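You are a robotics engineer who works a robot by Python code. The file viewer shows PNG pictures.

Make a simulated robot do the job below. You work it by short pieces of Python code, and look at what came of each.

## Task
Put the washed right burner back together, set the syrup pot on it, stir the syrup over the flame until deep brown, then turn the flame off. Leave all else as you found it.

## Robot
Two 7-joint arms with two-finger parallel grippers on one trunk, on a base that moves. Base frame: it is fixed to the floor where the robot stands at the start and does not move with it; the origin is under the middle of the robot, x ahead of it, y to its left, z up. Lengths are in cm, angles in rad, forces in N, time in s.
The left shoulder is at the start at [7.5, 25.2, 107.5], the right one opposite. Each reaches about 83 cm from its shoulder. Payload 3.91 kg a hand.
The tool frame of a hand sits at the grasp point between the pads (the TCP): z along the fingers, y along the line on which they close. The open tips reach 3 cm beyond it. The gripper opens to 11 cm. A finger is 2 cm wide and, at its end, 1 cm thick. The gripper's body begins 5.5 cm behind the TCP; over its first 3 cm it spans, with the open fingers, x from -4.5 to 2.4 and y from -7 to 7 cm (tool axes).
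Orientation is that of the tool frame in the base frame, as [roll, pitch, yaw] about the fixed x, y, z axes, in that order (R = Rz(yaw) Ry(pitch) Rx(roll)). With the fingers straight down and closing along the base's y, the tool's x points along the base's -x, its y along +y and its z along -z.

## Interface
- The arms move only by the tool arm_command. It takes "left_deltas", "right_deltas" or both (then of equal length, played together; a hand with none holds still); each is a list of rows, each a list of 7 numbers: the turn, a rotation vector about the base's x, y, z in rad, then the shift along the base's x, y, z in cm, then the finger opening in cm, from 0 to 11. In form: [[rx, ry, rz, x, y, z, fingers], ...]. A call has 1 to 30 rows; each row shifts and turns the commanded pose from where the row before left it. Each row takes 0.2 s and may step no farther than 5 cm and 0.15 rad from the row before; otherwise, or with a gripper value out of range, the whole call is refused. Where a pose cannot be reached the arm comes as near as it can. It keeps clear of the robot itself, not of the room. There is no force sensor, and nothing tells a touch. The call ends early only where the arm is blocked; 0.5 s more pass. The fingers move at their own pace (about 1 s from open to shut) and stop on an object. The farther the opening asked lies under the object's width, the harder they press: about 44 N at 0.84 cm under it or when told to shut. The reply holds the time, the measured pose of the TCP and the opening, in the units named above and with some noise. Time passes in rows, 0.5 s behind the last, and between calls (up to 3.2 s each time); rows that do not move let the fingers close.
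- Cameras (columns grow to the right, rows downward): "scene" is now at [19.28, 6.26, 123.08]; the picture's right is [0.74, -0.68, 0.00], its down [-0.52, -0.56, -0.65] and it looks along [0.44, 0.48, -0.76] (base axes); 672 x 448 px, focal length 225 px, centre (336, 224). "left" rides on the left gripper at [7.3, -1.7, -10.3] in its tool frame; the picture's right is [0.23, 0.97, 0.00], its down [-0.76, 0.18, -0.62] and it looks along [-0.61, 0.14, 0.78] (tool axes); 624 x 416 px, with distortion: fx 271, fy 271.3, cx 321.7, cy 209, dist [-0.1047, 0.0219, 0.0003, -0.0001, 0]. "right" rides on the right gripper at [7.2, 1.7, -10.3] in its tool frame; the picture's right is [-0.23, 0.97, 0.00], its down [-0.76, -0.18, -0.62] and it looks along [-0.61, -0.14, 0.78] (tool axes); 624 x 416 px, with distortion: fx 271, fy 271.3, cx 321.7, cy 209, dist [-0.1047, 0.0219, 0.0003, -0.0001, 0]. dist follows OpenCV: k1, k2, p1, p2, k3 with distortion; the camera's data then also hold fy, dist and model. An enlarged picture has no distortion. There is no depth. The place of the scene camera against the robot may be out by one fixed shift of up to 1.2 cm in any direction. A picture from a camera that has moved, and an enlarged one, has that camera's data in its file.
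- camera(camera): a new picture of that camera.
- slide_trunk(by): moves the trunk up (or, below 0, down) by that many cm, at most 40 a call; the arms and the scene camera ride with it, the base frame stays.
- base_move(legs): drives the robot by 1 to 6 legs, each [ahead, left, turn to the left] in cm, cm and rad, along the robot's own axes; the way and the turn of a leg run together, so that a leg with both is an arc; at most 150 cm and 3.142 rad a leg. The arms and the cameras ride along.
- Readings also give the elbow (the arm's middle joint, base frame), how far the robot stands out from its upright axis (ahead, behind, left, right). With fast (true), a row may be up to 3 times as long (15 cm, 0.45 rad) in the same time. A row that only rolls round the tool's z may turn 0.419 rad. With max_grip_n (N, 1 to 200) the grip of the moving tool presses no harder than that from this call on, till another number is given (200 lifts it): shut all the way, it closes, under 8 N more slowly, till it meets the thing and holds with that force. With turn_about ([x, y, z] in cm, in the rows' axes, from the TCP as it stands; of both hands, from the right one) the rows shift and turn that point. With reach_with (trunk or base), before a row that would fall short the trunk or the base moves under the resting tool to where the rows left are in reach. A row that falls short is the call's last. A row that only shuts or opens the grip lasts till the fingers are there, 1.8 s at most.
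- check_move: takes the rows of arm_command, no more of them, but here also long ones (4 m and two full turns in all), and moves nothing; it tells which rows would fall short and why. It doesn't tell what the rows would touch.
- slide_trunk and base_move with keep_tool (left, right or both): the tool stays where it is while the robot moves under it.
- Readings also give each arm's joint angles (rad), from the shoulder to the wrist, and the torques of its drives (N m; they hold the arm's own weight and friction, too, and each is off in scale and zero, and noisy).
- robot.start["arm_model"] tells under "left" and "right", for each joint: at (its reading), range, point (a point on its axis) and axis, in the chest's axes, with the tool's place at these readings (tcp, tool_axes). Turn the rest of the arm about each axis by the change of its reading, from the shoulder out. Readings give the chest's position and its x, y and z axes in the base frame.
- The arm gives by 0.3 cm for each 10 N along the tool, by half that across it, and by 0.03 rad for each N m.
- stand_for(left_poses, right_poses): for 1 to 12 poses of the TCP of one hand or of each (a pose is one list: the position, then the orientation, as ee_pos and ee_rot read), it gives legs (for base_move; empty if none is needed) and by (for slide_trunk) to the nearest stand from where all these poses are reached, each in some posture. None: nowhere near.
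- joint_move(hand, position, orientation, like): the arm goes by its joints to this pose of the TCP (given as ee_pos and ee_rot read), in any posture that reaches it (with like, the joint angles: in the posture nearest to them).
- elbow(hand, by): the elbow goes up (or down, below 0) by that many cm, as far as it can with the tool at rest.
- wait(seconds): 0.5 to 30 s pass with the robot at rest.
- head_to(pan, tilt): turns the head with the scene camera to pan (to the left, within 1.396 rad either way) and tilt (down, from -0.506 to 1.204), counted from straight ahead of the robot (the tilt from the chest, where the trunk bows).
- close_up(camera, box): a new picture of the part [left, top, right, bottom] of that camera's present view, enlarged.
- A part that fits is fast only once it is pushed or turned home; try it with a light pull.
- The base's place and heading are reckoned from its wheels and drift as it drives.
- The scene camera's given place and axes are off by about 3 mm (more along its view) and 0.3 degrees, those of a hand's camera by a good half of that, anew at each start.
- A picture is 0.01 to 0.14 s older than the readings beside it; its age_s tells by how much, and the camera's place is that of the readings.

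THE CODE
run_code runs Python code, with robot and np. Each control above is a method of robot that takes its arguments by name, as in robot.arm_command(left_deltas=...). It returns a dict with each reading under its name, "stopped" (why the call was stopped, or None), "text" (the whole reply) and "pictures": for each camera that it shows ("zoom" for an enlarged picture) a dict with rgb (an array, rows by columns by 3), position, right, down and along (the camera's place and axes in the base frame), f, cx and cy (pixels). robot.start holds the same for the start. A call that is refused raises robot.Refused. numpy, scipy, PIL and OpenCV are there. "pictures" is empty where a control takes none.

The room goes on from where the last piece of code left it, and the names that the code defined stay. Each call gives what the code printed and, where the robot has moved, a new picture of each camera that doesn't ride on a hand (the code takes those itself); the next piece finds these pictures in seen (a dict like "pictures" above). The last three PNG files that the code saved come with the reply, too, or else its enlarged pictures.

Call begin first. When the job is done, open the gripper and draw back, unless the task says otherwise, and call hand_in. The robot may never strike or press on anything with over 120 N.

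Request:
begin()

```text
The code runs in /workdir/runs/start0.
t: 0.0
left_ee_pos: [35.6, 49.97, 101.21]
left_ee_rot: [3.141, -0.002, 3.14]
left_gripper_width: 10.99
left_joint angles: [0.045, 1.503, 0.962, 2.004, 1.716, -2.011, 0.419]
left_joint torques: [6.72, 13.17, 6.43, -0.26, 0.16, -0.05, -0.36]
left_elbow: [8.87, 58.57, 106.65]
right_ee_pos: [39.41, -44.79, 94.71]
right_ee_rot: [-3.141, 0.001, 3.14]
right_gripper_width: 11.01
right_joint angles: [0.38, 1.74, 0.26, 2.07, 1.759, -1.567, 0.536]
right_joint torques: [8.51, 12.96, 7.51, -1.7, -0.05, 0.06, 0.05]
right_elbow: [11.1, -57.94, 113.2]
trunk travel left (down, up): [-33.8, 17.6]
robot x, y, heading: [-0.11, 0.57, -0.002]
stands out: [44.4, 30.9, 65.0, 65.1]
chest position: [5.8, 0.02, 108.49]
chest axes: [[0.8529, 0.0, -0.522], [0.0, 1.0, 0.0], [0.522, 0.0, 0.8529]]
head pan, tilt: [0.826, 0.867]
at 0 s; pictures: scene
```

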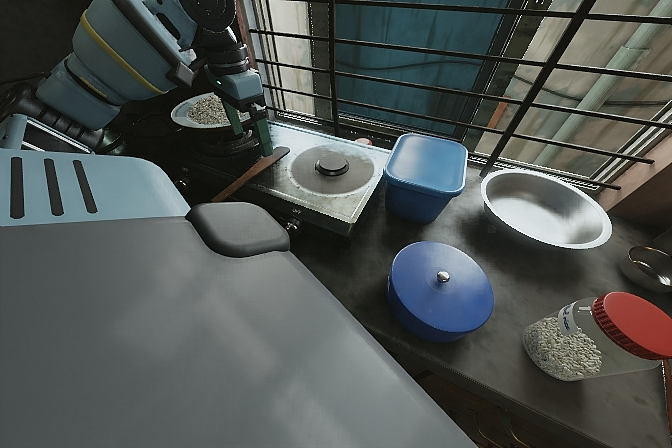

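```python
import json
from PIL import Image
def show(d,ind=0):
    for k,v in d.items():
        if k=='pictures': 
            for c,p in v.items(): print(c,{kk:(vv if kk!='rgb' else vv.shape) for kk,vv in p.items()})
        else: print(k,v)
show(robot.start)
for c in ['left','right']:
    r=robot.camera(camera=c)
    Image.fromarray(r['pictures'][c]['rgb']).save(f'{c}.png')
show(r)
```

```text
stopped None
text t: 0.0
left_ee_pos: [35.6, 49.97, 101.21]
left_ee_rot: [3.141, -0.002, 3.14]
left_gripper_width: 10.99
left_joint angles: [0.045, 1.503, 0.962, 2.004, 1.716, -2.011, 0.419]
left_joint torques: [6.72, 13.17, 6.43, -0.26, 0.16, -0.05, -0.36]
left_elbow: [8.87, 58.57, 106.65]
right_ee_pos: [39.41, -44.79, 94.71]
right_ee_rot: [-3.141, 0.001, 3.14]
right_gripper_width: 11.01
right_joint angles: [0.38, 1.74, 0.26, 2.07, 1.759, -1.567, 0.536]
right_joint torques: [8.51, 12.96, 7.51, -1.7, -0.05, 0.06, 0.05]
right_elbow: [11.1, -57.94, 113.2]
trunk travel left (down, up): [-33.8, 17.6]
robot x, y, heading: [-0.11, 0.57, -0.002]
stands out: [44.4, 30.9, 65.0, 65.1]
chest position: [5.8, 0.02, 108.49]
chest axes: [[0.8529, 0.0, -0.522], [0.0, 1.0, 0.0], [0.522, 0.0, 0.8529]]
head pan, tilt: [0.826, 0.867]
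t 0.0
left_ee_pos [35.6, 49.97, 101.21]
left_ee_rot [3.141, -0.002, 3.14]
left_gripper_width 10.99
left_joint angles [0.045, 1.503, 0.962, 2.004, 1.716, -2.011, 0.419]
left_joint torques [6.72, 13.17, 6.43, -0.26, 0.16, -0.05, -0.36]
left_elbow [8.87, 58.57, 106.65]
right_ee_pos [39.41, -44.79, 94.71]
right_ee_rot [-3.141, 0.001, 3.14]
right_gripper_width 11.01
right_joint angles [0.38, 1.74, 0.26, 2.07, 1.759, -1.567, 0.536]
right_joint torques [8.51, 12.96, 7.51, -1.7, -0.05, 0.06, 0.05]
right_elbow [11.1, -57.94, 113.2]
trunk travel left (down, up) [-33.8, 17.6]
robot x, y, heading [-0.11, 0.57, -0.002]
stands out [44.4, 30.9, 65.0, 65.1]
chest position [5.8, 0.02, 108.49]
chest axes [[0.8529, 0.0, -0.522], [0.0, 1.0, 0.0], [0.522, 0.0, 0.8529]]
head pan, tilt [0.826, 0.867]
scene {'position': array([ 19.28,   6.26, 123.08]), 'right': array([ 0.7354, -0.6776,  0.    ]), 'down': array([-0.5164, -0.5605, -0.6474]), 'along': array([ 0.4387,  0.4761, -0.7621]), 'f': 225.2, 'cx': 336.0, 'cy': 224.0, 'age_s': 0.036, 'rgb': (448, 672, 3)}
right {'position': array([ 31.98, -43.  , 104.91]), 'right': array([0.2301, 0.9732, 0.0015]), 'down': array([ 0.7593, -0.1804,  0.6252]), 'along': array([ 0.6087, -0.1426, -0.7804]), 'f': 271.0, 'cx': 321.7, 'cy': 209.0, 'fy': 271.3, 'dist': array([-1.047e-01,  2.190e-02,  3.000e-04, -1.000e-04,  0.000e+00]), 'model': 'radial', 'age_s': 0.041, 'rgb': (416, 624, 3)}
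left {'position': array([ 28.15,  48.38, 111.64]), 'right': array([-2.267e-01,  9.739e-01, -1.000e-04]), 'down': array([0.7614, 0.1773, 0.6235]), 'along': array([ 0.6073,  0.1413, -0.7818]), 'f': 271.0, 'cx': 321.7, 'cy': 209.0, 'fy': 271.3, 'dist': array([-1.047e-01,  2.190e-02,  3.000e-04, -1.000e-04,  0.000e+00]), 'model': 'radial', 'age_s': 0.026, 'rgb': (416, 624, 3)}
arm_model {'left': {'at': [0.0459, 1.50273, 0.96168, 2.00346, 1.71548, -2.0101, 0.4187], 'range': [[-1.15192, 2.96706], [-0.40143, 2.56563], [-2.56563, 2.56563], [0.03491, 2.51327], [-2.86234, 2.86234], [-2.00713, 2.00713], [-3.00197, 3.00197]], 'point': [[2.0, 18.2, 0.0], [2.0, 25.2, 0.0], [2.03, 35.16, -0.68], [3.71, 58.57, 0.27], [9.14, 57.74, 8.95], [19.24, 50.06, 25.55], [22.11, 50.06, 20.86]], 'axis': [[0.0, -1.0, 0.0], [0.9989, 0.0, 0.0459], [-0.0031, -0.9977, 0.068], [0.8455, -0.0389, -0.5326], [-0.4835, 0.3677, -0.7944], [-0.3463, -0.9138, -0.2122], [-0.522, -0.0002, 0.8529]], 'slides': [False, False, False, False, False, False, False], 'tcp': [29.16, 50.07, 9.34], 'tool_axes': [[-0.8529, -0.0004, -0.522], [-0.0005, 1.0, 0.0], [0.522, 0.0002, -0.8529]]}, 'right': {'at': [0.37961, 1.74044, 0.26023, 2.06944, 1.75912, -1.56661, 0.53669], 'range': [[-1.15192, 2.96706], [-0.40143, 2.56563], [-2.56563, 2.56563], [0.03491, 2.51327], [-2.86234, 2.86234], [-2.00713, 2.00713], [-3.00197, 3.00197]], 'point': [[2.0, -18.2, 0.0], [2.0, -25.2, 0.0], [1.38, -35.04, 1.57], [2.33, -57.87, 7.0], [10.55, -55.4, 12.65], [25.92, -44.75, 21.98], [28.79, -44.76, 17.29]], 'axis': [[0.0, -1.0, 0.0], [-0.9288, 0.0, -0.3706], [-0.0626, -0.9856, 0.1568], [-0.5919, 0.1631, 0.7893], [0.7356, 0.5095, 0.4464], [0.4343, -0.8605, 0.2664], [0.5229, 0.0, -0.8524]], 'slides': [False, False, False, False, False, False, False], 'tcp':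 [35.85, -44.76, 5.78], 'tool_axes': [[-0.8524, 0.002, -0.5229], [0.0017, 1.0, 0.001], [0.5229, 0.0, -0.8524]]}}
stopped None
text taken
taken 
right {'position': array([ 31.98, -43.  , 104.91]), 'right': array([0.2301, 0.9732, 0.0015]), 'down': array([ 0.7593, -0.1804,  0.6252]), 'along': array([ 0.6087, -0.1426, -0.7804]), 'f': 271.0, 'cx': 321.7, 'cy': 209.0, 'fy': 271.3, 'dist': array([-1.047e-01,  2.190e-02,  3.000e-04, -1.000e-04,  0.000e+00]), 'model': 'radial', 'age_s': 0.041, 'rgb': (416, 624, 3)}
at 0 s; pictures: left.png, right.png
```

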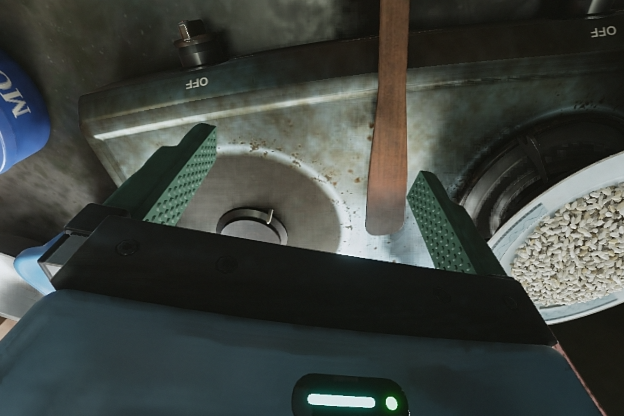

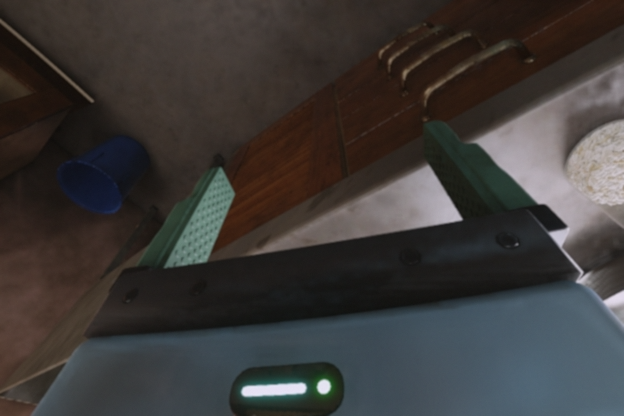

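```python
def save(p,name,scale=1):
    im=Image.fromarray(p['rgb'])
    if scale!=1: im=im.resize((int(im.width*scale),int(im.height*scale)),Image.LANCZOS)
    im.save(name)
ims=[]
for pan,tilt in [(1.39,0.5),(0.3,0.5),(-0.5,0.6),(-1.3,0.6)]:
    r=robot.head_to(pan=pan,tilt=tilt)
    ims.append(r['pictures']['scene']['rgb'])
    p=r['pictures']['scene']; print(p['position'],p['along'])
Image.fromarray(np.vstack([np.hstack(ims[:2]),np.hstack(ims[2:])])).save('a.png')
print(r['text'])
```

```text
Traceback (most recent call last):
  File "code2", line 9, in <module>
    ims.append(r['pictures']['scene']['rgb'])
               ~~~~~~~~~~~~~^^^^^^^^^
KeyError: 'scene'
at 1 s; pictures: scene
```

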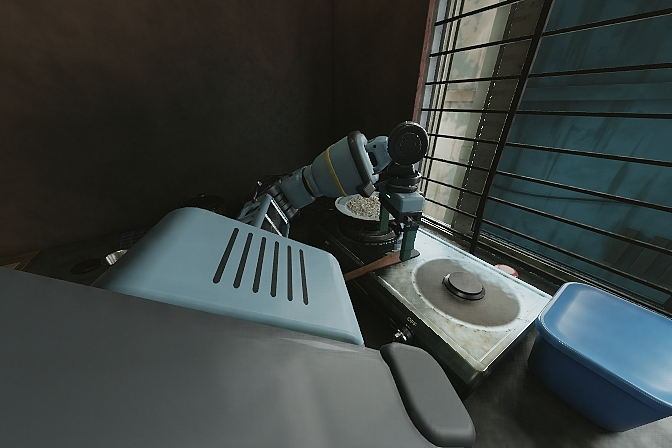

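```python
def cam(c='scene'):
    return robot.camera(camera=c)['pictures'][c]
ims=[]
for pan,tilt in [(0.3,0.3),(0.0,0.9),(-0.6,0.6),(-1.3,0.6)]:
    r=robot.head_to(pan=pan,tilt=tilt)
    p=cam()
    ims.append(p['rgb'])
    print(p['position'],p['along'])
Image.fromarray(np.vstack([np.hstack(ims[:2]),np.hstack(ims[2:])])).save('a.png')
print(r['text'])
```

```text
[ 23.52   3.11 128.61] [ 0.9124  0.2838 -0.2949]
[ 2.1810e+01 -1.0000e-02  1.2279e+02] [ 0.6213 -0.0009 -0.7836]
[ 21.63  -5.55 125.55] [ 0.682  -0.4657 -0.5639]
[ 16.12  -9.48 125.55] [ 0.2196 -0.796  -0.5641]
t: 7.4
left_ee_pos: [35.59, 49.97, 101.21]
left_ee_rot: [3.141, -0.002, 3.14]
left_gripper_width: 10.99
left_joint angles: [0.045, 1.503, 0.962, 2.004, 1.716, -2.011, 0.419]
left_joint torques: [6.68, 12.85, 7.06, 0.36, 0.17, -0.1, -0.38]
left_elbow: [8.87, 58.57, 106.65]
right_ee_pos: [39.41, -44.79, 94.71]
right_ee_rot: [-3.141, 0.001, 3.14]
right_gripper_width: 11.01
right_joint angles: [0.38, 1.74, 0.26, 2.07, 1.759, -1.567, 0.536]
right_joint torques: [8.54, 12.76, 7.38, -1.65, -0.07, 0.08, 0.03]
right_elbow: [11.1, -57.94, 113.2]
trunk travel left (down, up): [-33.8, 17.6]
robot x, y, heading: [-0.11, 0.57, -0.002]
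stands out: [44.4, 30.9, 65.0, 65.1]
chest position: [5.8, 0.02, 108.49]
chest axes: [[0.8529, 0.0, -0.522], [0.0, 1.0, 0.0], [0.522, 0.0, 0.8529]]
head pan, tilt: [-1.302, 0.599]
at 7 s; pictures: scene, a.png
```

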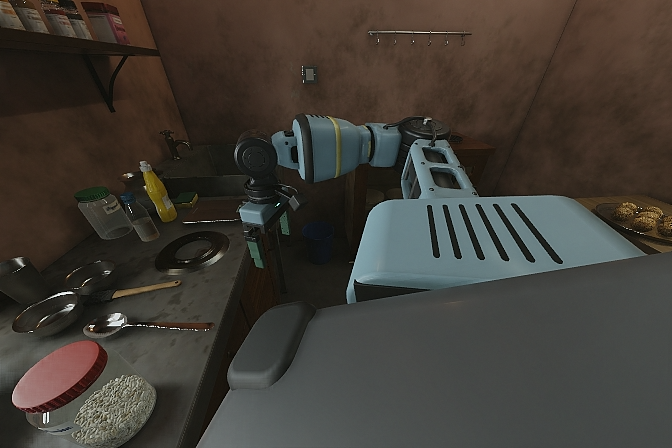

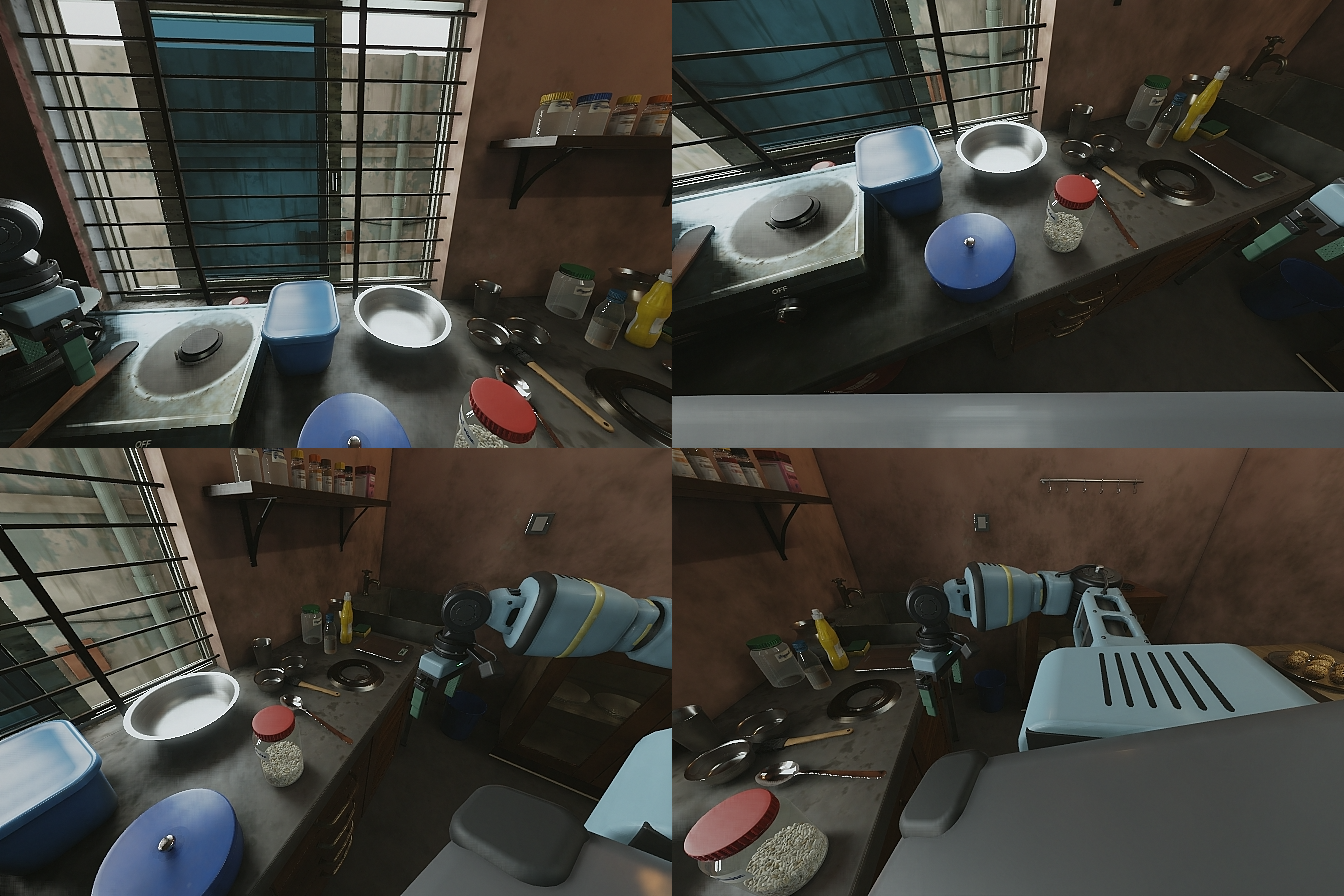

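```python
import cv2
from scipy.spatial.transform import Rotation as Rot
def ray(p,u,v):
    if 'dist' in p and p.get('dist') is not None:
        K=np.array([[p['f'],0,p['cx']],[0,p['fy'],p['cy']],[0,0,1]])
        x,y=cv2.undistortPointsIter(np.array([[[u,v]]],float),K,np.array(p['dist']),None,None,(3,50,1e-9))[0,0]
    else:
        x=(u-p['cx'])/p['f']; y=(v-p['cy'])/p.get('fy',p['f'])
    d=np.array(p['along'])+x*np.array(p['right'])+y*np.array(p['down'])
    return np.array(p['position'],float),d/np.linalg.norm(d)
def onz(p,u,v,z):
    o,d=ray(p,u,v); return o+d*(z-o[2])/d[2]
def proj(p,X):
    X=np.atleast_2d(X)-p['position']
    c=np.stack([X@p['right'],X@p['down'],X@p['along']],1)
    x=c[:,0]/c[:,2]; y=c[:,1]/c[:,2]
    if p.get('dist') is not None:
        k1,k2,p1,p2,k3=p['dist']; r2=x*x+y*y; s=1+k1*r2+k2*r2*r2+k3*r2**3
        x,y=x*s+2*p1*x*y+p2*(r2+2*x*x), y*s+p1*(r2+2*y*y)+2*p2*x*y
    return np.stack([p['cx']+p['f']*x,p['cy']+p.get('fy',p['f'])*y],1)
def tri(*obs):
    A=np.zeros((3,3));b=np.zeros(3);rs=[]
    for p,u,v in obs:
        o,d=ray(p,u,v);M=np.eye(3)-np.outer(d,d);A+=M;b+=M@o;rs.append((o,M))
    X=np.linalg.solve(A,b)
    return X,[round(float(np.linalg.norm(M@(X-o))),2) for o,M in rs]
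def zoom(c,box,name=None,gain=None):
    p=robot.close_up(camera=c,box=[int(b) for b in box])['pictures']['zoom']
    if name: sv(p,name,gain)
    return p
def sv(p,name,gain=None,scale=1):
    a=p['rgb'] if isinstance(p,dict) else p
    if gain: a=(255*(a/255.)**gain).astype(np.uint8)
    im=Image.fromarray(a)
    if scale!=1: im=im.resize((int(im.width*scale),int(im.height*scale)),Image.LANCZOS)
    im.save(name)
np.set_printoptions(precision=2,suppress=True)
robot.head_to(pan=-0.4,tilt=0.7)
p0=cam()
sv(p0,'a.png',0.7,1.5)
z1=zoom('scene',[230,100,470,260],'b.png',0.7)
print({k:v for k,v in z1.items() if k!='rgb'},z1['rgb'].shape)
```

```text
{'position': array([ 22.17,  -3.68, 124.56]), 'right': array([-0.39, -0.92,  0.  ]), 'down': array([-0.59,  0.25, -0.76]), 'along': array([ 0.7 , -0.3 , -0.65]), 'f': 630.6, 'cx': 296.8, 'cy': 347.2, 'age_s': 0.048} (448, 672, 3)
at 9 s; pictures: scene, a.png, b.png
```

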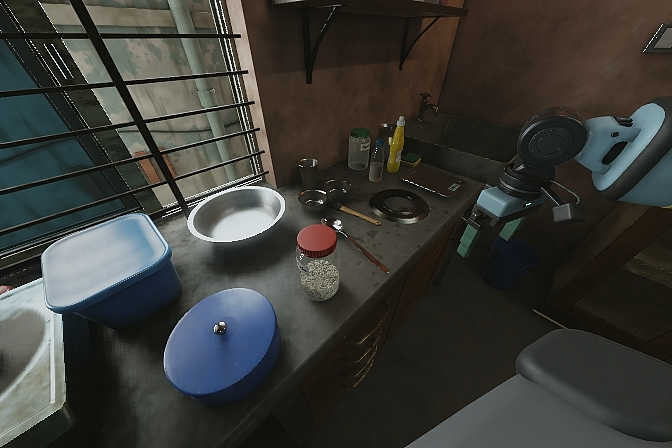

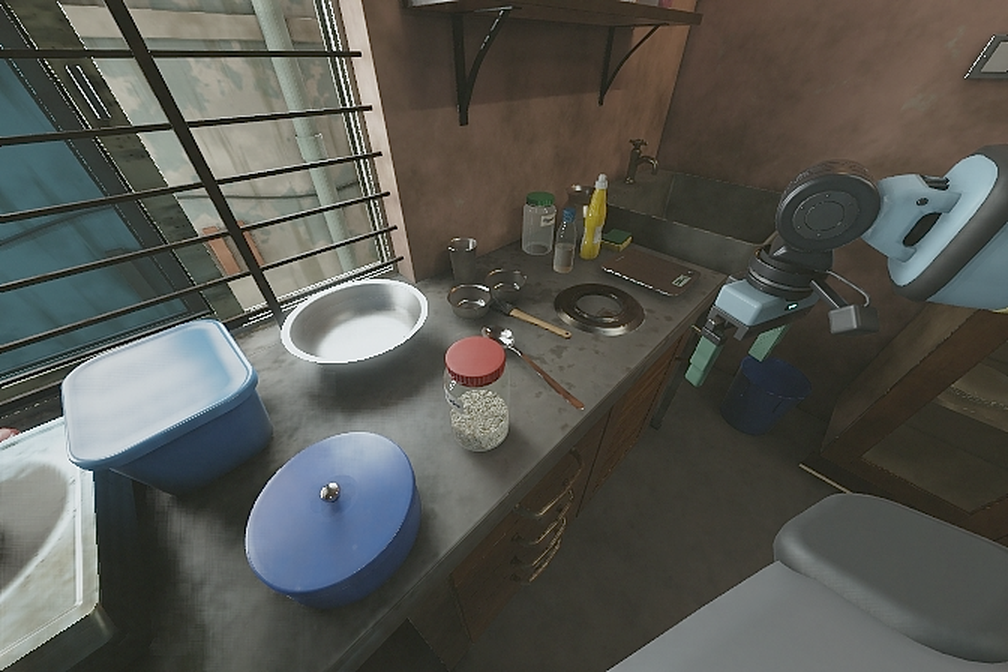

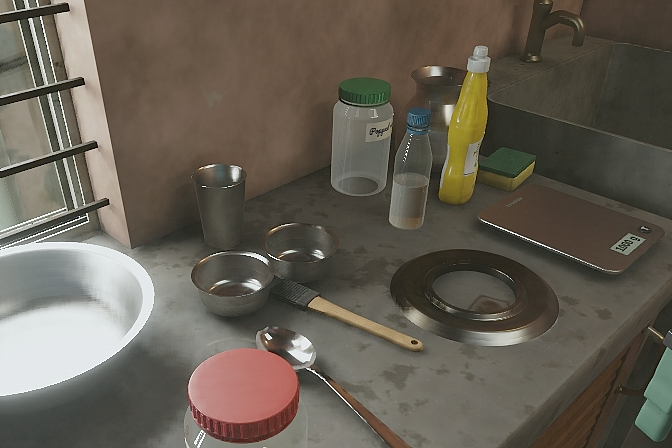

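```python
z2=zoom('scene',[360,180,440,235],'c.png',0.7)
robot.head_to(pan=1.39,tilt=0.55)
p1=cam()
z=zoom('scene',[0,150,260,323],'a.png',0.5)
z=zoom('scene',[280,140,540,340],'b.png',0.6)
```

```text
at 11 s; pictures: scene, c.png, a.png, b.png
```

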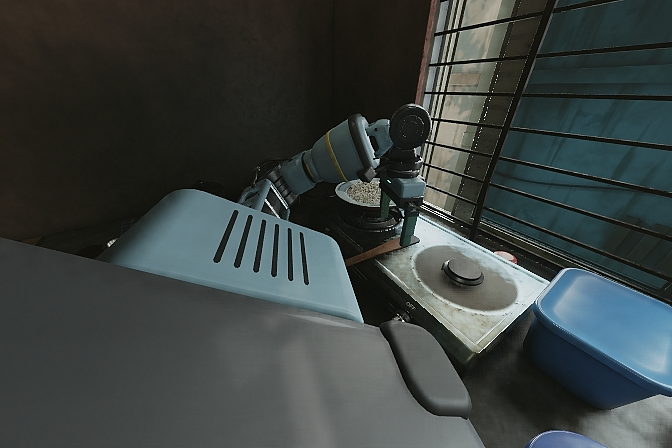

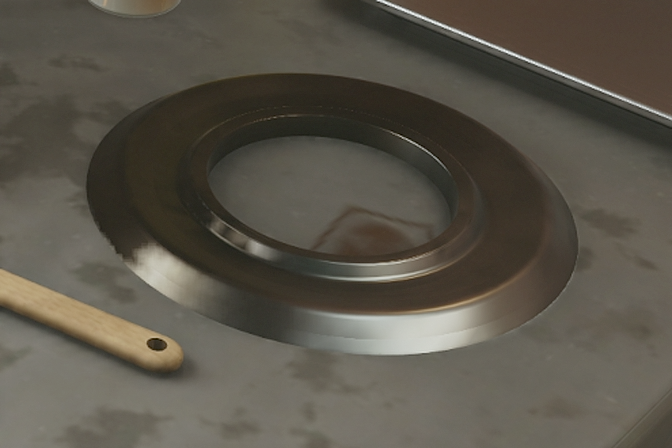

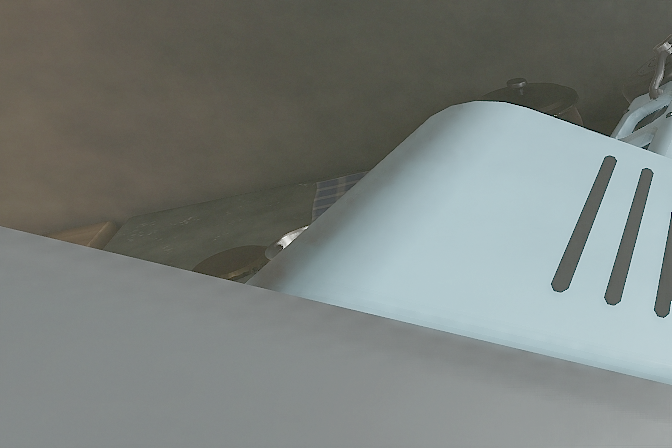

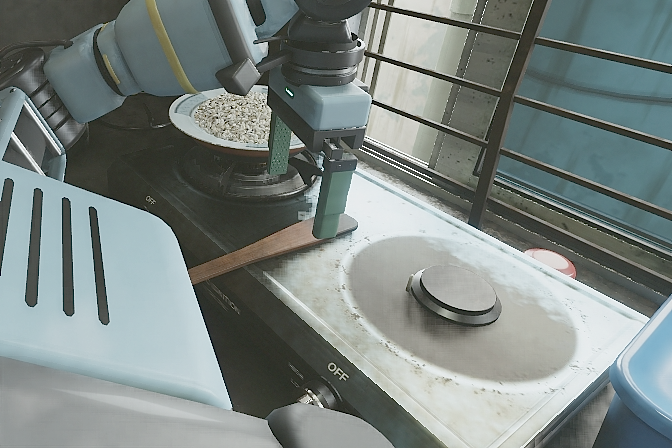

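```python
pl=cam('left'); ps0=robot.start['pictures']['scene']
print('spat tip',tri((pl,385,233),(p1,415,241),(ps0,284,150)))
print('OFF',tri((pl,197,83),(p1,411,308),(ps0,296,211)))
print('stove corner',tri((pl,82,120),(p1,472,356),(ps0,352,219)))
r=robot.slide_trunk(by=17)
print(r['text'])
robot.head_to(pan=1.39,tilt=0.7)
p2=cam(); sv(p2,'a.png',0.6,1.5)
sv(cam('left'),'b.png',0.7,1.5)
```

```text
spat tip (array([49.83, 62.  , 85.33]), [0.65, 0.67, 0.55])
OFF (array([36.64, 38.37, 85.65]), [0.2, 0.33, 0.27])
stove corner (array([42.34, 26.79, 86.96]), [0.55, 0.64, 1.07])
t: 13.9
left_ee_pos: [35.55, 50.08, 118.25]
left_ee_rot: [3.14, -0.005, -3.141]
left_gripper_width: 10.99
left_joint angles: [-0.058, 1.857, 0.325, 1.805, 1.869, -1.616, 0.316]
left_joint torques: [9.07, 13.59, 7.65, -0.88, 0.13, -0.14, -0.33]
left_elbow: [5.84, 56.81, 135.2]
right_ee_pos: [39.37, -44.83, 111.58]
right_ee_rot: [-3.141, 0.003, 3.138]
right_gripper_width: 11.01
right_joint angles: [-0.339, 2.066, 0.318, 1.841, 1.95, -1.258, 0.412]
right_joint torques: [12.23, 10.13, 6.87, -2.71, -0.1, 0.02, 0.09]
right_elbow: [11.35, -54.24, 138.96]
trunk travel left (down, up): [-50.8, 0.6]
robot x, y, heading: [-0.1, 0.57, -0.002]
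stands out: [44.2, 28.0, 63.9, 61.8]
chest position: [-1.16, 0.05, 125.8]
chest axes: [[0.9893, 0.0, -0.1461], [0.0, 1.0, 0.0], [0.1461, 0.0, 0.9893]]
head pan, tilt: [1.389, 0.55]
at 15 s; pictures: scene, a.png, b.png
```

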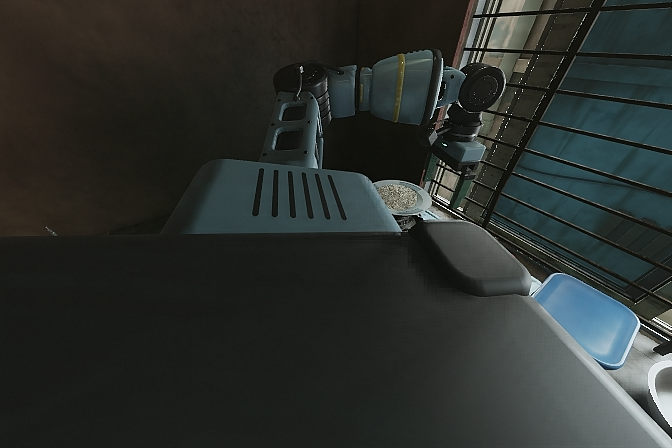

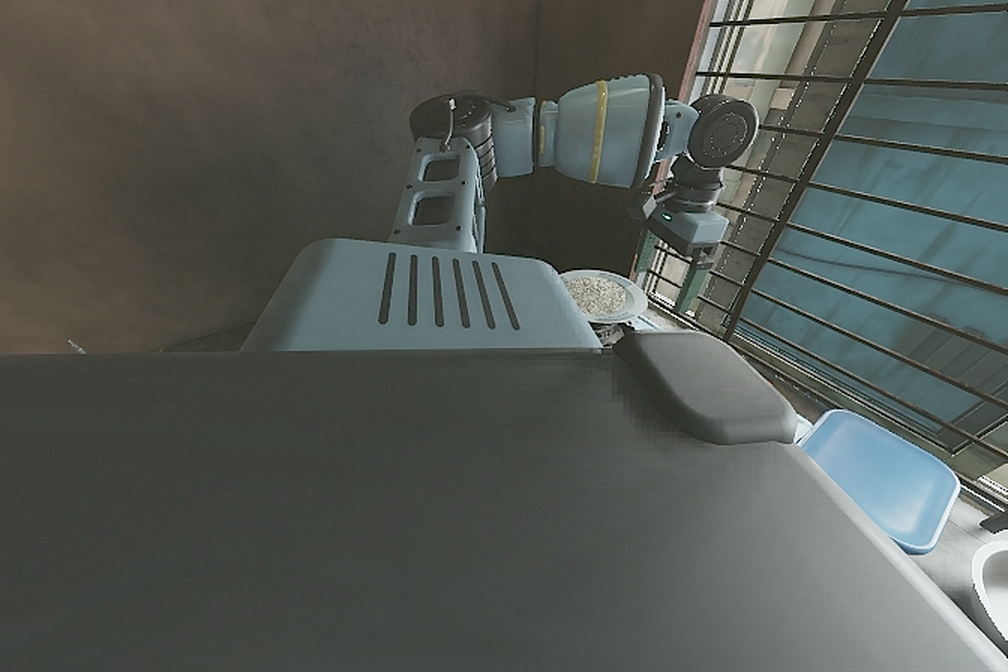

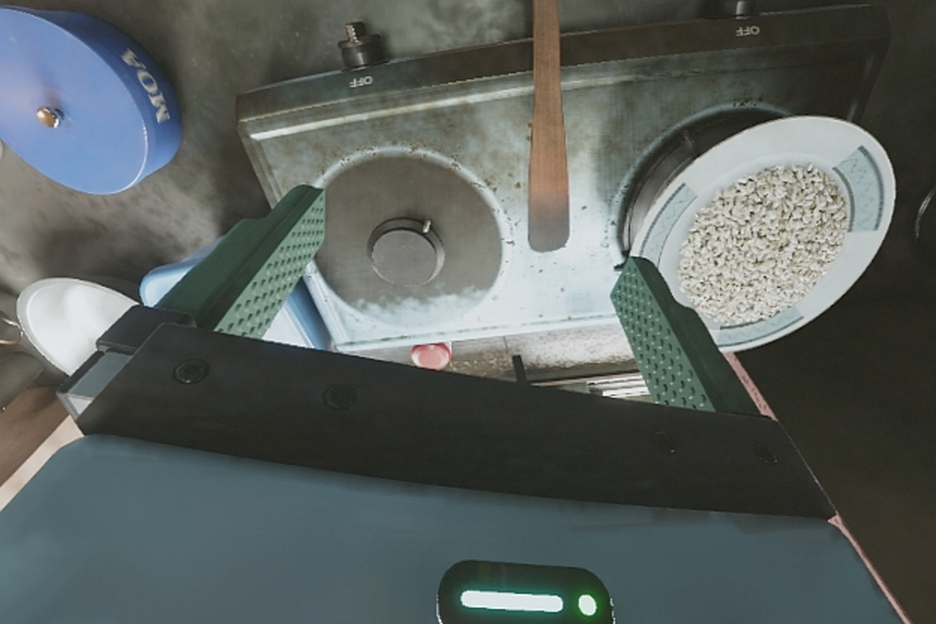

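```python
pl2=cam('left')
f=1/1.5
print('OFF R',tri((pl,197,83),(pl2,361*f,81*f),(p1,411,308)))
print('OFF L',tri((pl,603,32),(pl2,748*f,31*f)))
print('spat',tri((pl,385,233),(pl2,548*f,250*f)))
print('ign',tri((pl,271,211),(pl2,429*f,222*f)))
for z in (72,75,78):
    print(z,[onz(p0,u,v,z) for u,v in [(237*1,448),(340,335),(400,272),(478,190)]])
robot.head_to(pan=0,tilt=0.9)
p3=cam(); sv(p3,'a.png',0.6,1.5)
```

```text
OFF R (array([36.73, 38.31, 85.26]), [0.16, 0.07, 0.21])
OFF L (array([23.55, 72.41, 85.87]), [0.09, 0.09])
spat (array([49.77, 61.6 , 86.49]), [0.17, 0.17])
ign (array([49.66, 47.13, 86.14]), [0.07, 0.07])
72 [array([32.8 ,  9.67, 72.  ]), array([ 42.93, -13.48,  72.  ]), array([ 52.46, -36.61,  72.  ]), array([ 76.4 , -94.64,  72.  ])]
75 [array([32.2 ,  8.91, 75.  ]), array([ 41.75, -12.92,  75.  ]), array([ 50.73, -34.73,  75.  ]), array([ 73.3 , -89.45,  75.  ])]
78 [array([31.59,  8.15, 78.  ]), array([ 40.56, -12.36,  78.  ]), array([ 49.  , -32.85,  78.  ]), array([ 70.21, -84.25,  78.  ])]
at 17 s; pictures: scene, a.png
```

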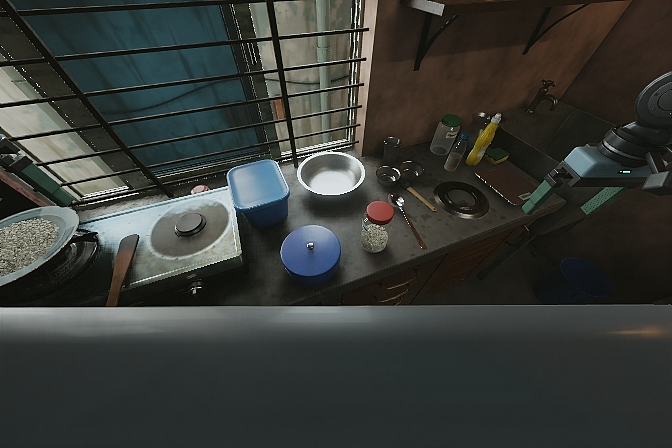

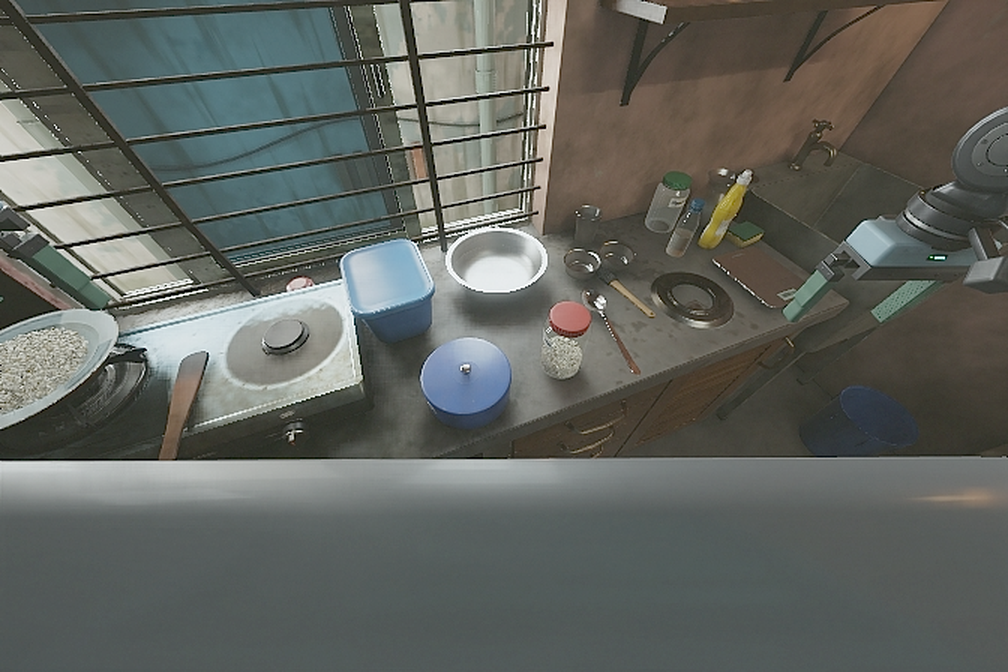

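```python
S={'r':None}
def upd(r):
    S['r']=r
    if r.get('stopped'): print('STOPPED:',r['stopped'])
    return r
def state():
    return upd(robot.wait(seconds=0.5))
def pose(h,r=None):
    r=r or S['r']
    return np.array(r[h+'_ee_pos'],float),Rot.from_euler('xyz',r[h+'_ee_rot'])
G={'left':11.0,'right':11.0}
def rows_to(p0,R0,p1,R1,g,step=4.0,ang=0.12):
    dp=np.array(p1,float)-p0; rv=(R1*R0.inv()).as_rotvec()
    n=max(1,int(np.ceil(max(np.linalg.norm(dp)/step,np.linalg.norm(rv)/ang))))
    return [list(rv/n)+list(dp/n)+[g] for _ in range(n)]
def send(h,rows,**kw):
    r=None
    for i in range(0,len(rows),30):
        r=upd(robot.arm_command(**{h+'_deltas':[[float(x) for x in row] for row in rows[i:i+30]]},**kw))
        if r.get('stopped'): break
    return r
def goto(h,p=None,R=None,g=None,step=4.0,ang=0.12,verbose=True,**kw):
    p0,R0=pose(h)
    if p is None: p=p0
    if R is None: R=R0
    if g is not None: G[h]=g
    r=send(h,rows_to(p0,R0,p,R,G[h],step,ang),**kw)
    p1,R1=pose(h)
    if verbose: print(h,'at',p1,'err',p1-p,'ang err %.3f'%(R1*R.inv()).magnitude(),'g',r[h+'_gripper_width'],'t',r['t'])
    return r
def check(h,p,R):
    p0,R0=pose(h)
    dp=np.array(p,float)-p0; rv=(R*R0.inv()).as_rotvec()
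    n=10
    rows=[[float(x) for x in list(rv/n)+list(dp/n)+[G[h]]] for _ in range(n)]
    return robot.check_move(**{h+'_deltas':rows})['text']
def down(yaw): # fingers down; yaw = heading that the hand camera looks along
    return Rot.from_euler('z',yaw)*Rot.from_euler('xyz',[np.pi,0,np.pi])
state()
goto('left',[25,55,122],down(1.3))
pl3=cam('left'); sv(pl3,'a.png',0.55,1.5)
goto('left',[15,55,122],down(2.3))
pl4=cam('left'); sv(pl4,'b.png',0.55,1.5)
print(S['r']['text'])
```

```text
left at [ 24.92  54.92 121.76] err [-0.08 -0.08 -0.24] ang err 0.005 g 10.99 t 20.5
left at [ 15.23  54.96 122.19] err [ 0.23 -0.04  0.19] ang err 0.003 g 10.99 t 22.8
t: 22.8
left_ee_pos: [15.23, 54.96, 122.19]
left_ee_rot: [-3.141, -0.002, -0.839]
left_gripper_width: 10.99
left_joint angles: [1.031, 2.368, -0.81, 2.119, 2.093, -1.518, 2.224]
left_joint torques: [-1.8, 9.06, 6.1, -2.95, 0.25, -0.08, -0.35]
left_elbow: [-15.22, 49.95, 141.23]
right_ee_pos: [39.36, -44.81, 111.79]
right_ee_rot: [-3.141, 0.001, 3.138]
right_gripper_width: 11.01
right_joint angles: [-0.342, 2.07, 0.319, 1.84, 1.951, -1.26, 0.412]
right_joint torques: [12.39, 10.33, 7.0, -2.66, -0.12, -0.01, 0.08]
right_elbow: [11.35, -54.24, 138.96]
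left joints allow a turn about the tool's z of: [5.411, -0.873]
trunk travel left (down, up): [-50.8, 0.6]
robot x, y, heading: [-0.11, 0.57, -0.002]
stands out: [44.2, 28.0, 60.5, 61.7]
chest position: [-1.26, 0.03, 125.81]
chest axes: [[0.9895, 0.0, -0.1443], [0.0, 1.0, 0.0001], [0.1443, -0.0001, 0.9895]]
head pan, tilt: [-0.002, 0.901]
at 23 s; pictures: scene, a.png, b.png
```

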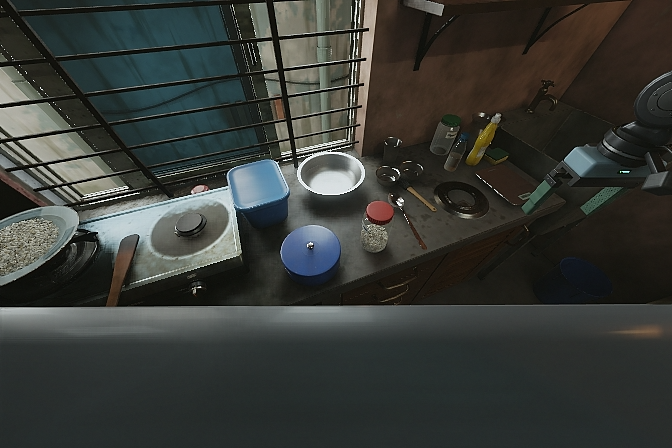

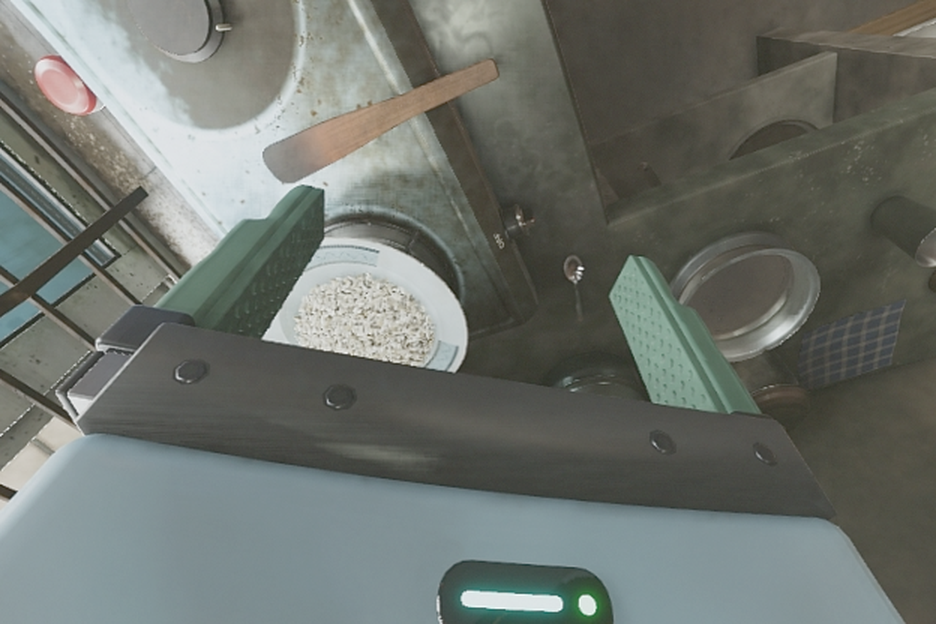

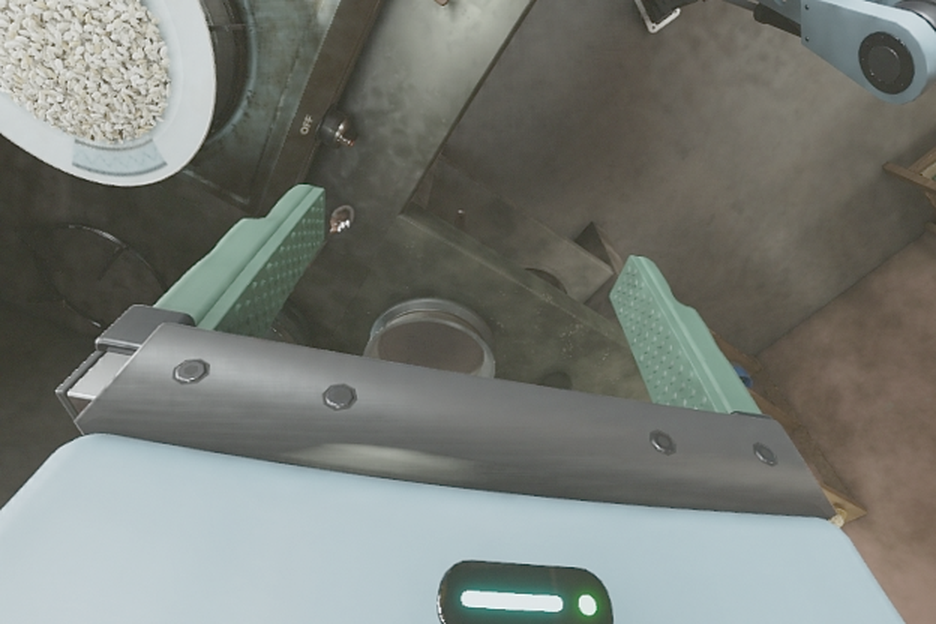

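```python
TH=0.39
n_=np.array([np.cos(TH),np.sin(TH),0]); l_=np.array([-np.sin(TH),np.cos(TH),0])
def W(X): return np.array([X@n_,X@l_,X[2]])
for u,v in [(760,355),(935,235),(925,215)]: print('floor',W(onz(pl4,u*f,v*f,0)))
for u,v in [(400,212),(535,0),(620,345)]: print('counter',W(onz(pl4,u*f,v*f,75)))
print('corner',[W(x) if i==0 else x for i,x in enumerate(tri((pl4,400*f,212*f),(pl3,607*f,224*f)))])
print('spoon',[W(x) if i==0 else x for i,x in enumerate(tri((pl4,342*f,219*f),(pl3,573*f,268*f)))])
goto('right',[25,-50,122],down(-1.5))
pr=cam('right'); sv(pr,'a.png',0.55,1.5)
goto('right',[15,-52,122],down(-2.5))
pr2=cam('right'); sv(pr2,'b.png',0.55,1.5)
```

```text
floor [-144.27   77.04    0.  ]
floor [-149.3    -4.34    0.  ]
floor [-135.77   -5.57    0.  ]
counter [35.4  67.52 75.  ]
counter [34.25 34.67 75.  ]
counter [-12.84  69.44  75.  ]
corner [array([35.49, 66.34, 77.31]), [0.06, 0.06]]
spoon [array([42.57, 73.93, 73.97]), [0.11, 0.11]]
right at [ 25.03 -49.79 122.1 ] err [0.03 0.21 0.1 ] ang err 0.007 g 11.01 t 25.7
right at [ 15.29 -52.03 121.85] err [ 0.29 -0.03 -0.15] ang err 0.005 g 11.01 t 28.0
at 28 s; pictures: scene, a.png, b.png
```

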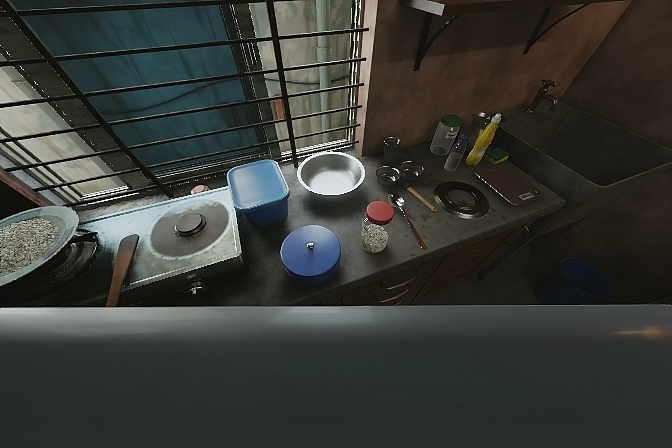

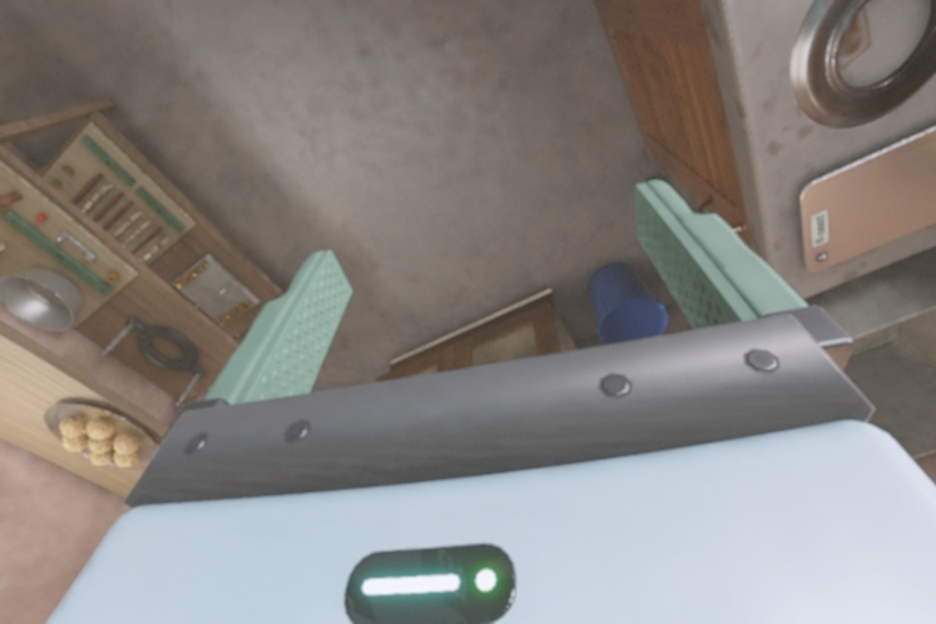

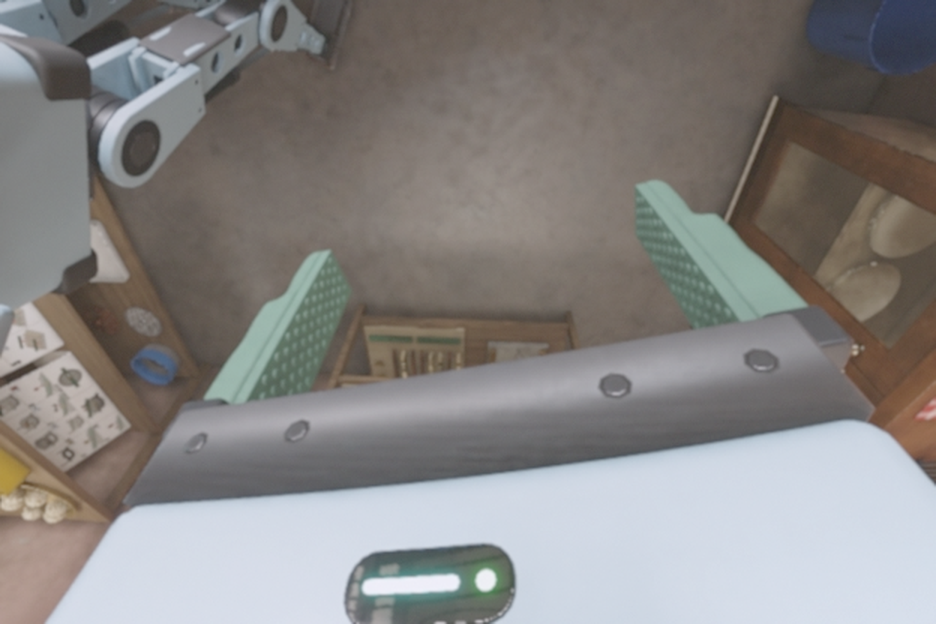

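```python
goto('right',[30,-40,118],down(0))
goto('left',[30,40,118],down(0))
r=upd(robot.base_move(legs=[[-14,-5,0],[0,0,1.45]]))
print(r['text'])
robot.head_to(pan=0,tilt=0.65)
p4=cam(); sv(p4,'a.png',0.55,1.5)
```

```text
right at [ 29.73 -40.38 118.15] err [-0.27 -0.38  0.15] ang err 0.002 g 11.01 t 32.6
left at [ 30.06  40.07 117.95] err [ 0.06  0.07 -0.05] ang err 0.007 g 10.99 t 37.2
t: 42.0
left_ee_pos: [-50.6, 29.28, 117.81]
left_ee_rot: [3.138, 0.005, -1.679]
left_gripper_width: 10.99
left_joint angles: [1.115, 1.389, -0.487, 2.203, 1.768, -2.014, 0.803]
left_joint torques: [8.71, 6.52, 5.86, 0.04, 0.19, -0.14, -0.28]
left_elbow: [-70.4, 9.91, 123.41]
right_ee_pos: [29.3, 20.34, 118.18]
right_ee_rot: [-3.14, 0.0, -1.675]
right_gripper_width: 11.01
right_joint angles: [1.114, 1.395, -0.476, 2.196, 1.78, -2.021, 0.789]
right_joint torques: [8.41, 7.69, 6.48, -1.18, -0.05, 0.17, 0.01]
right_elbow: [44.7, -3.0, 123.05]
trunk travel left (down, up): [-50.5, 0.9]
robot x, y, heading: [-14.09, -4.72, 1.461]
stands out: [35.2, 28.0, 65.1, 65.1]
chest position: [-14.15, -5.83, 125.71]
chest axes: [[0.1075, 0.981, -0.1615], [-0.9941, 0.1089, 0.0], [0.0175, 0.1605, 0.9869]]
head pan, tilt: [-0.002, 0.901]
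at 43 s; pictures: scene, a.png
```

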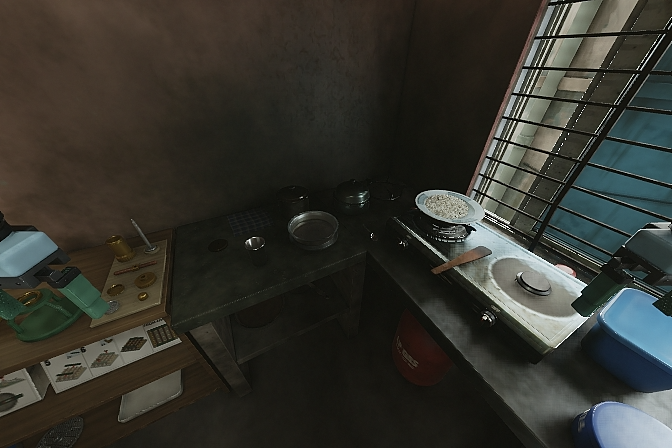

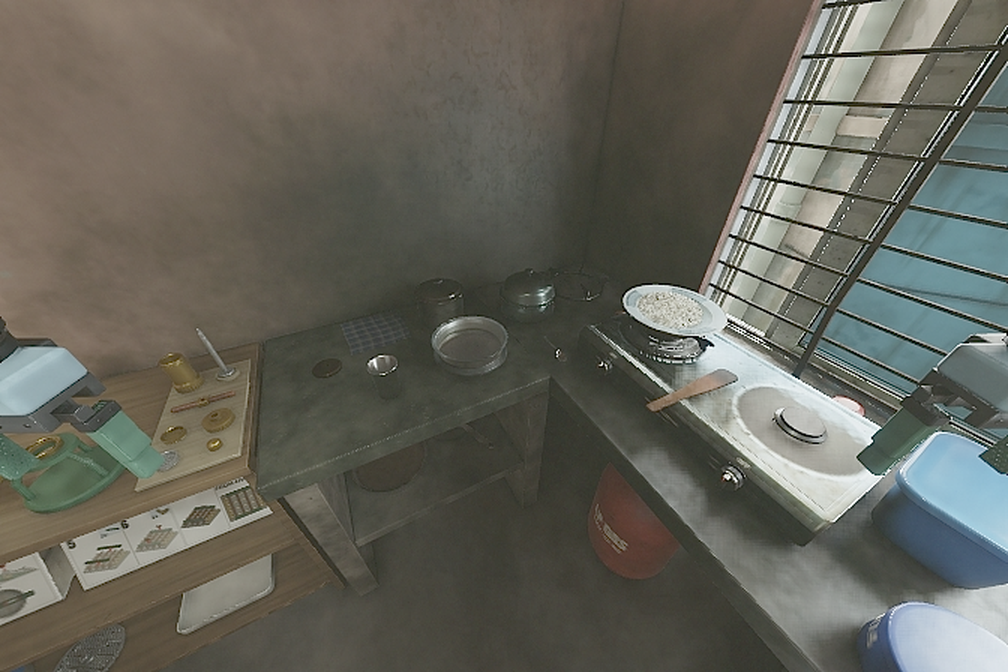

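```python
za=zoom('scene',[270,170,420,270],'a.png',0.5)
zb=zoom('scene',[350,165,425,215],'b.png',0.45)
zc=zoom('scene',[400,180,505,260],'c.png',0.6)
```

```text
at 43 s; pictures: a.png, b.png, c.png
```

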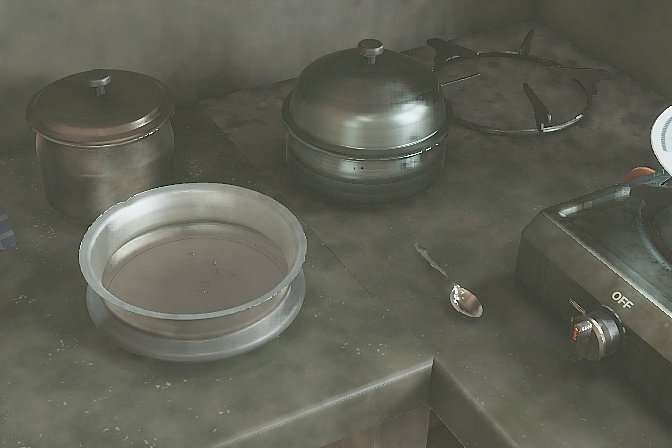

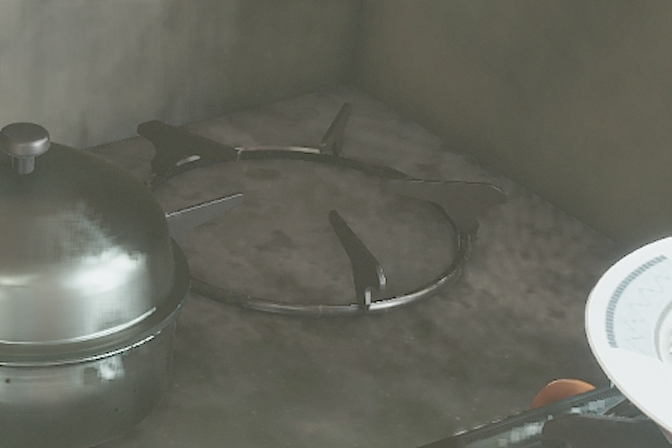

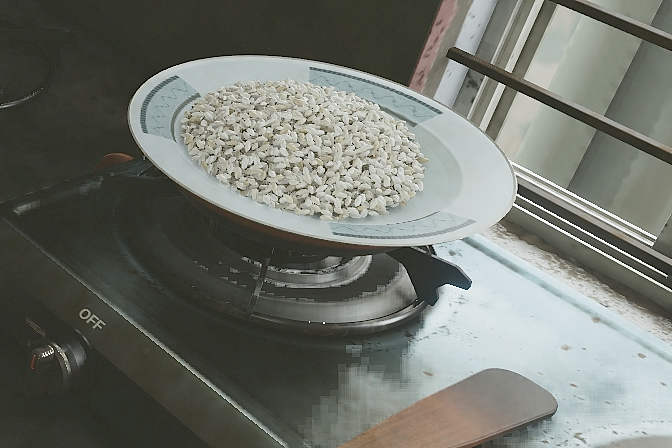

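```python
print('corner',[W(x) if i==0 else x for i,x in enumerate(tri((pl4,400*f,212*f),(pl3,607*f,224*f),(za,433,359)))])
print('OFF L',[W(x) if i==0 else x for i,x in enumerate(tri((pl,603,32),(pl2,748*f,31*f),(za,622,300)))])
for z in (75,76,77):
    print(z,'ring',[W(onz(zb,u,v,z+0.5)) for u,v in [(310,153),(310,310),(467,240)]])
    print(z,'room corner',W(onz(zb,352,88,z)))
    print(z,'tray',[W(onz(z2,u,v,z)) for u,v in [(86,190),(578,250),(390,354)]])
print('pot rim',[W(onz(za,u,v,84)) for u,v in [(80,262),(307,240),(200,320),(200,183)]])
print('lid knob',W(onz(za,370,45,92)))
def B(w): return w[0]*n_+w[1]*l_+np.array([0,0,w[2]])
```

```text
corner [array([35.56, 66.01, 77.72]), [0.13, 0.09, 0.2]]
OFF L [array([49.3 , 57.71, 85.94]), [0.23, 0.24, 0.43]]
75 ring [array([ 85.22, 115.76,  75.5 ]), array([70.93, 97.77, 75.5 ]), array([86.42, 99.99, 75.5 ])]
75 room corner [ 96.02 123.95  75.  ]
75 tray [array([ 59.91, -71.25,  75.  ]), array([ 41.23, -83.11,  75.  ]), array([ 43.38, -70.76,  75.  ])]
76 ring [array([ 83.85, 114.24,  76.5 ]), array([69.76, 96.51, 76.5 ]), array([85.03, 98.7 , 76.5 ])]
76 room corner [ 94.5  122.32  76.  ]
76 tray [array([ 59.09, -70.05,  76.  ]), array([ 40.78, -81.67,  76.  ]), array([ 42.89, -69.57,  76.  ])]
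77 ring [array([ 82.48, 112.72,  77.5 ]), array([68.6 , 95.25, 77.5 ]), array([83.64, 97.41, 77.5 ])]
77 room corner [ 92.98 120.69  77.  ]
77 tray [array([ 58.26, -68.86,  77.  ]), array([ 40.34, -80.24,  77.  ]), array([ 42.4 , -68.38,  77.  ])]
pot rim [array([ 9.25, 88.  , 84.  ]), array([30.13, 80.57, 84.  ]), array([15.91, 74.79, 84.  ]), array([25.03, 94.9 , 84.  ])]
lid knob [ 49.51 100.43  92.  ]
at 43 s; pictures: none, as the robot has not moved
```

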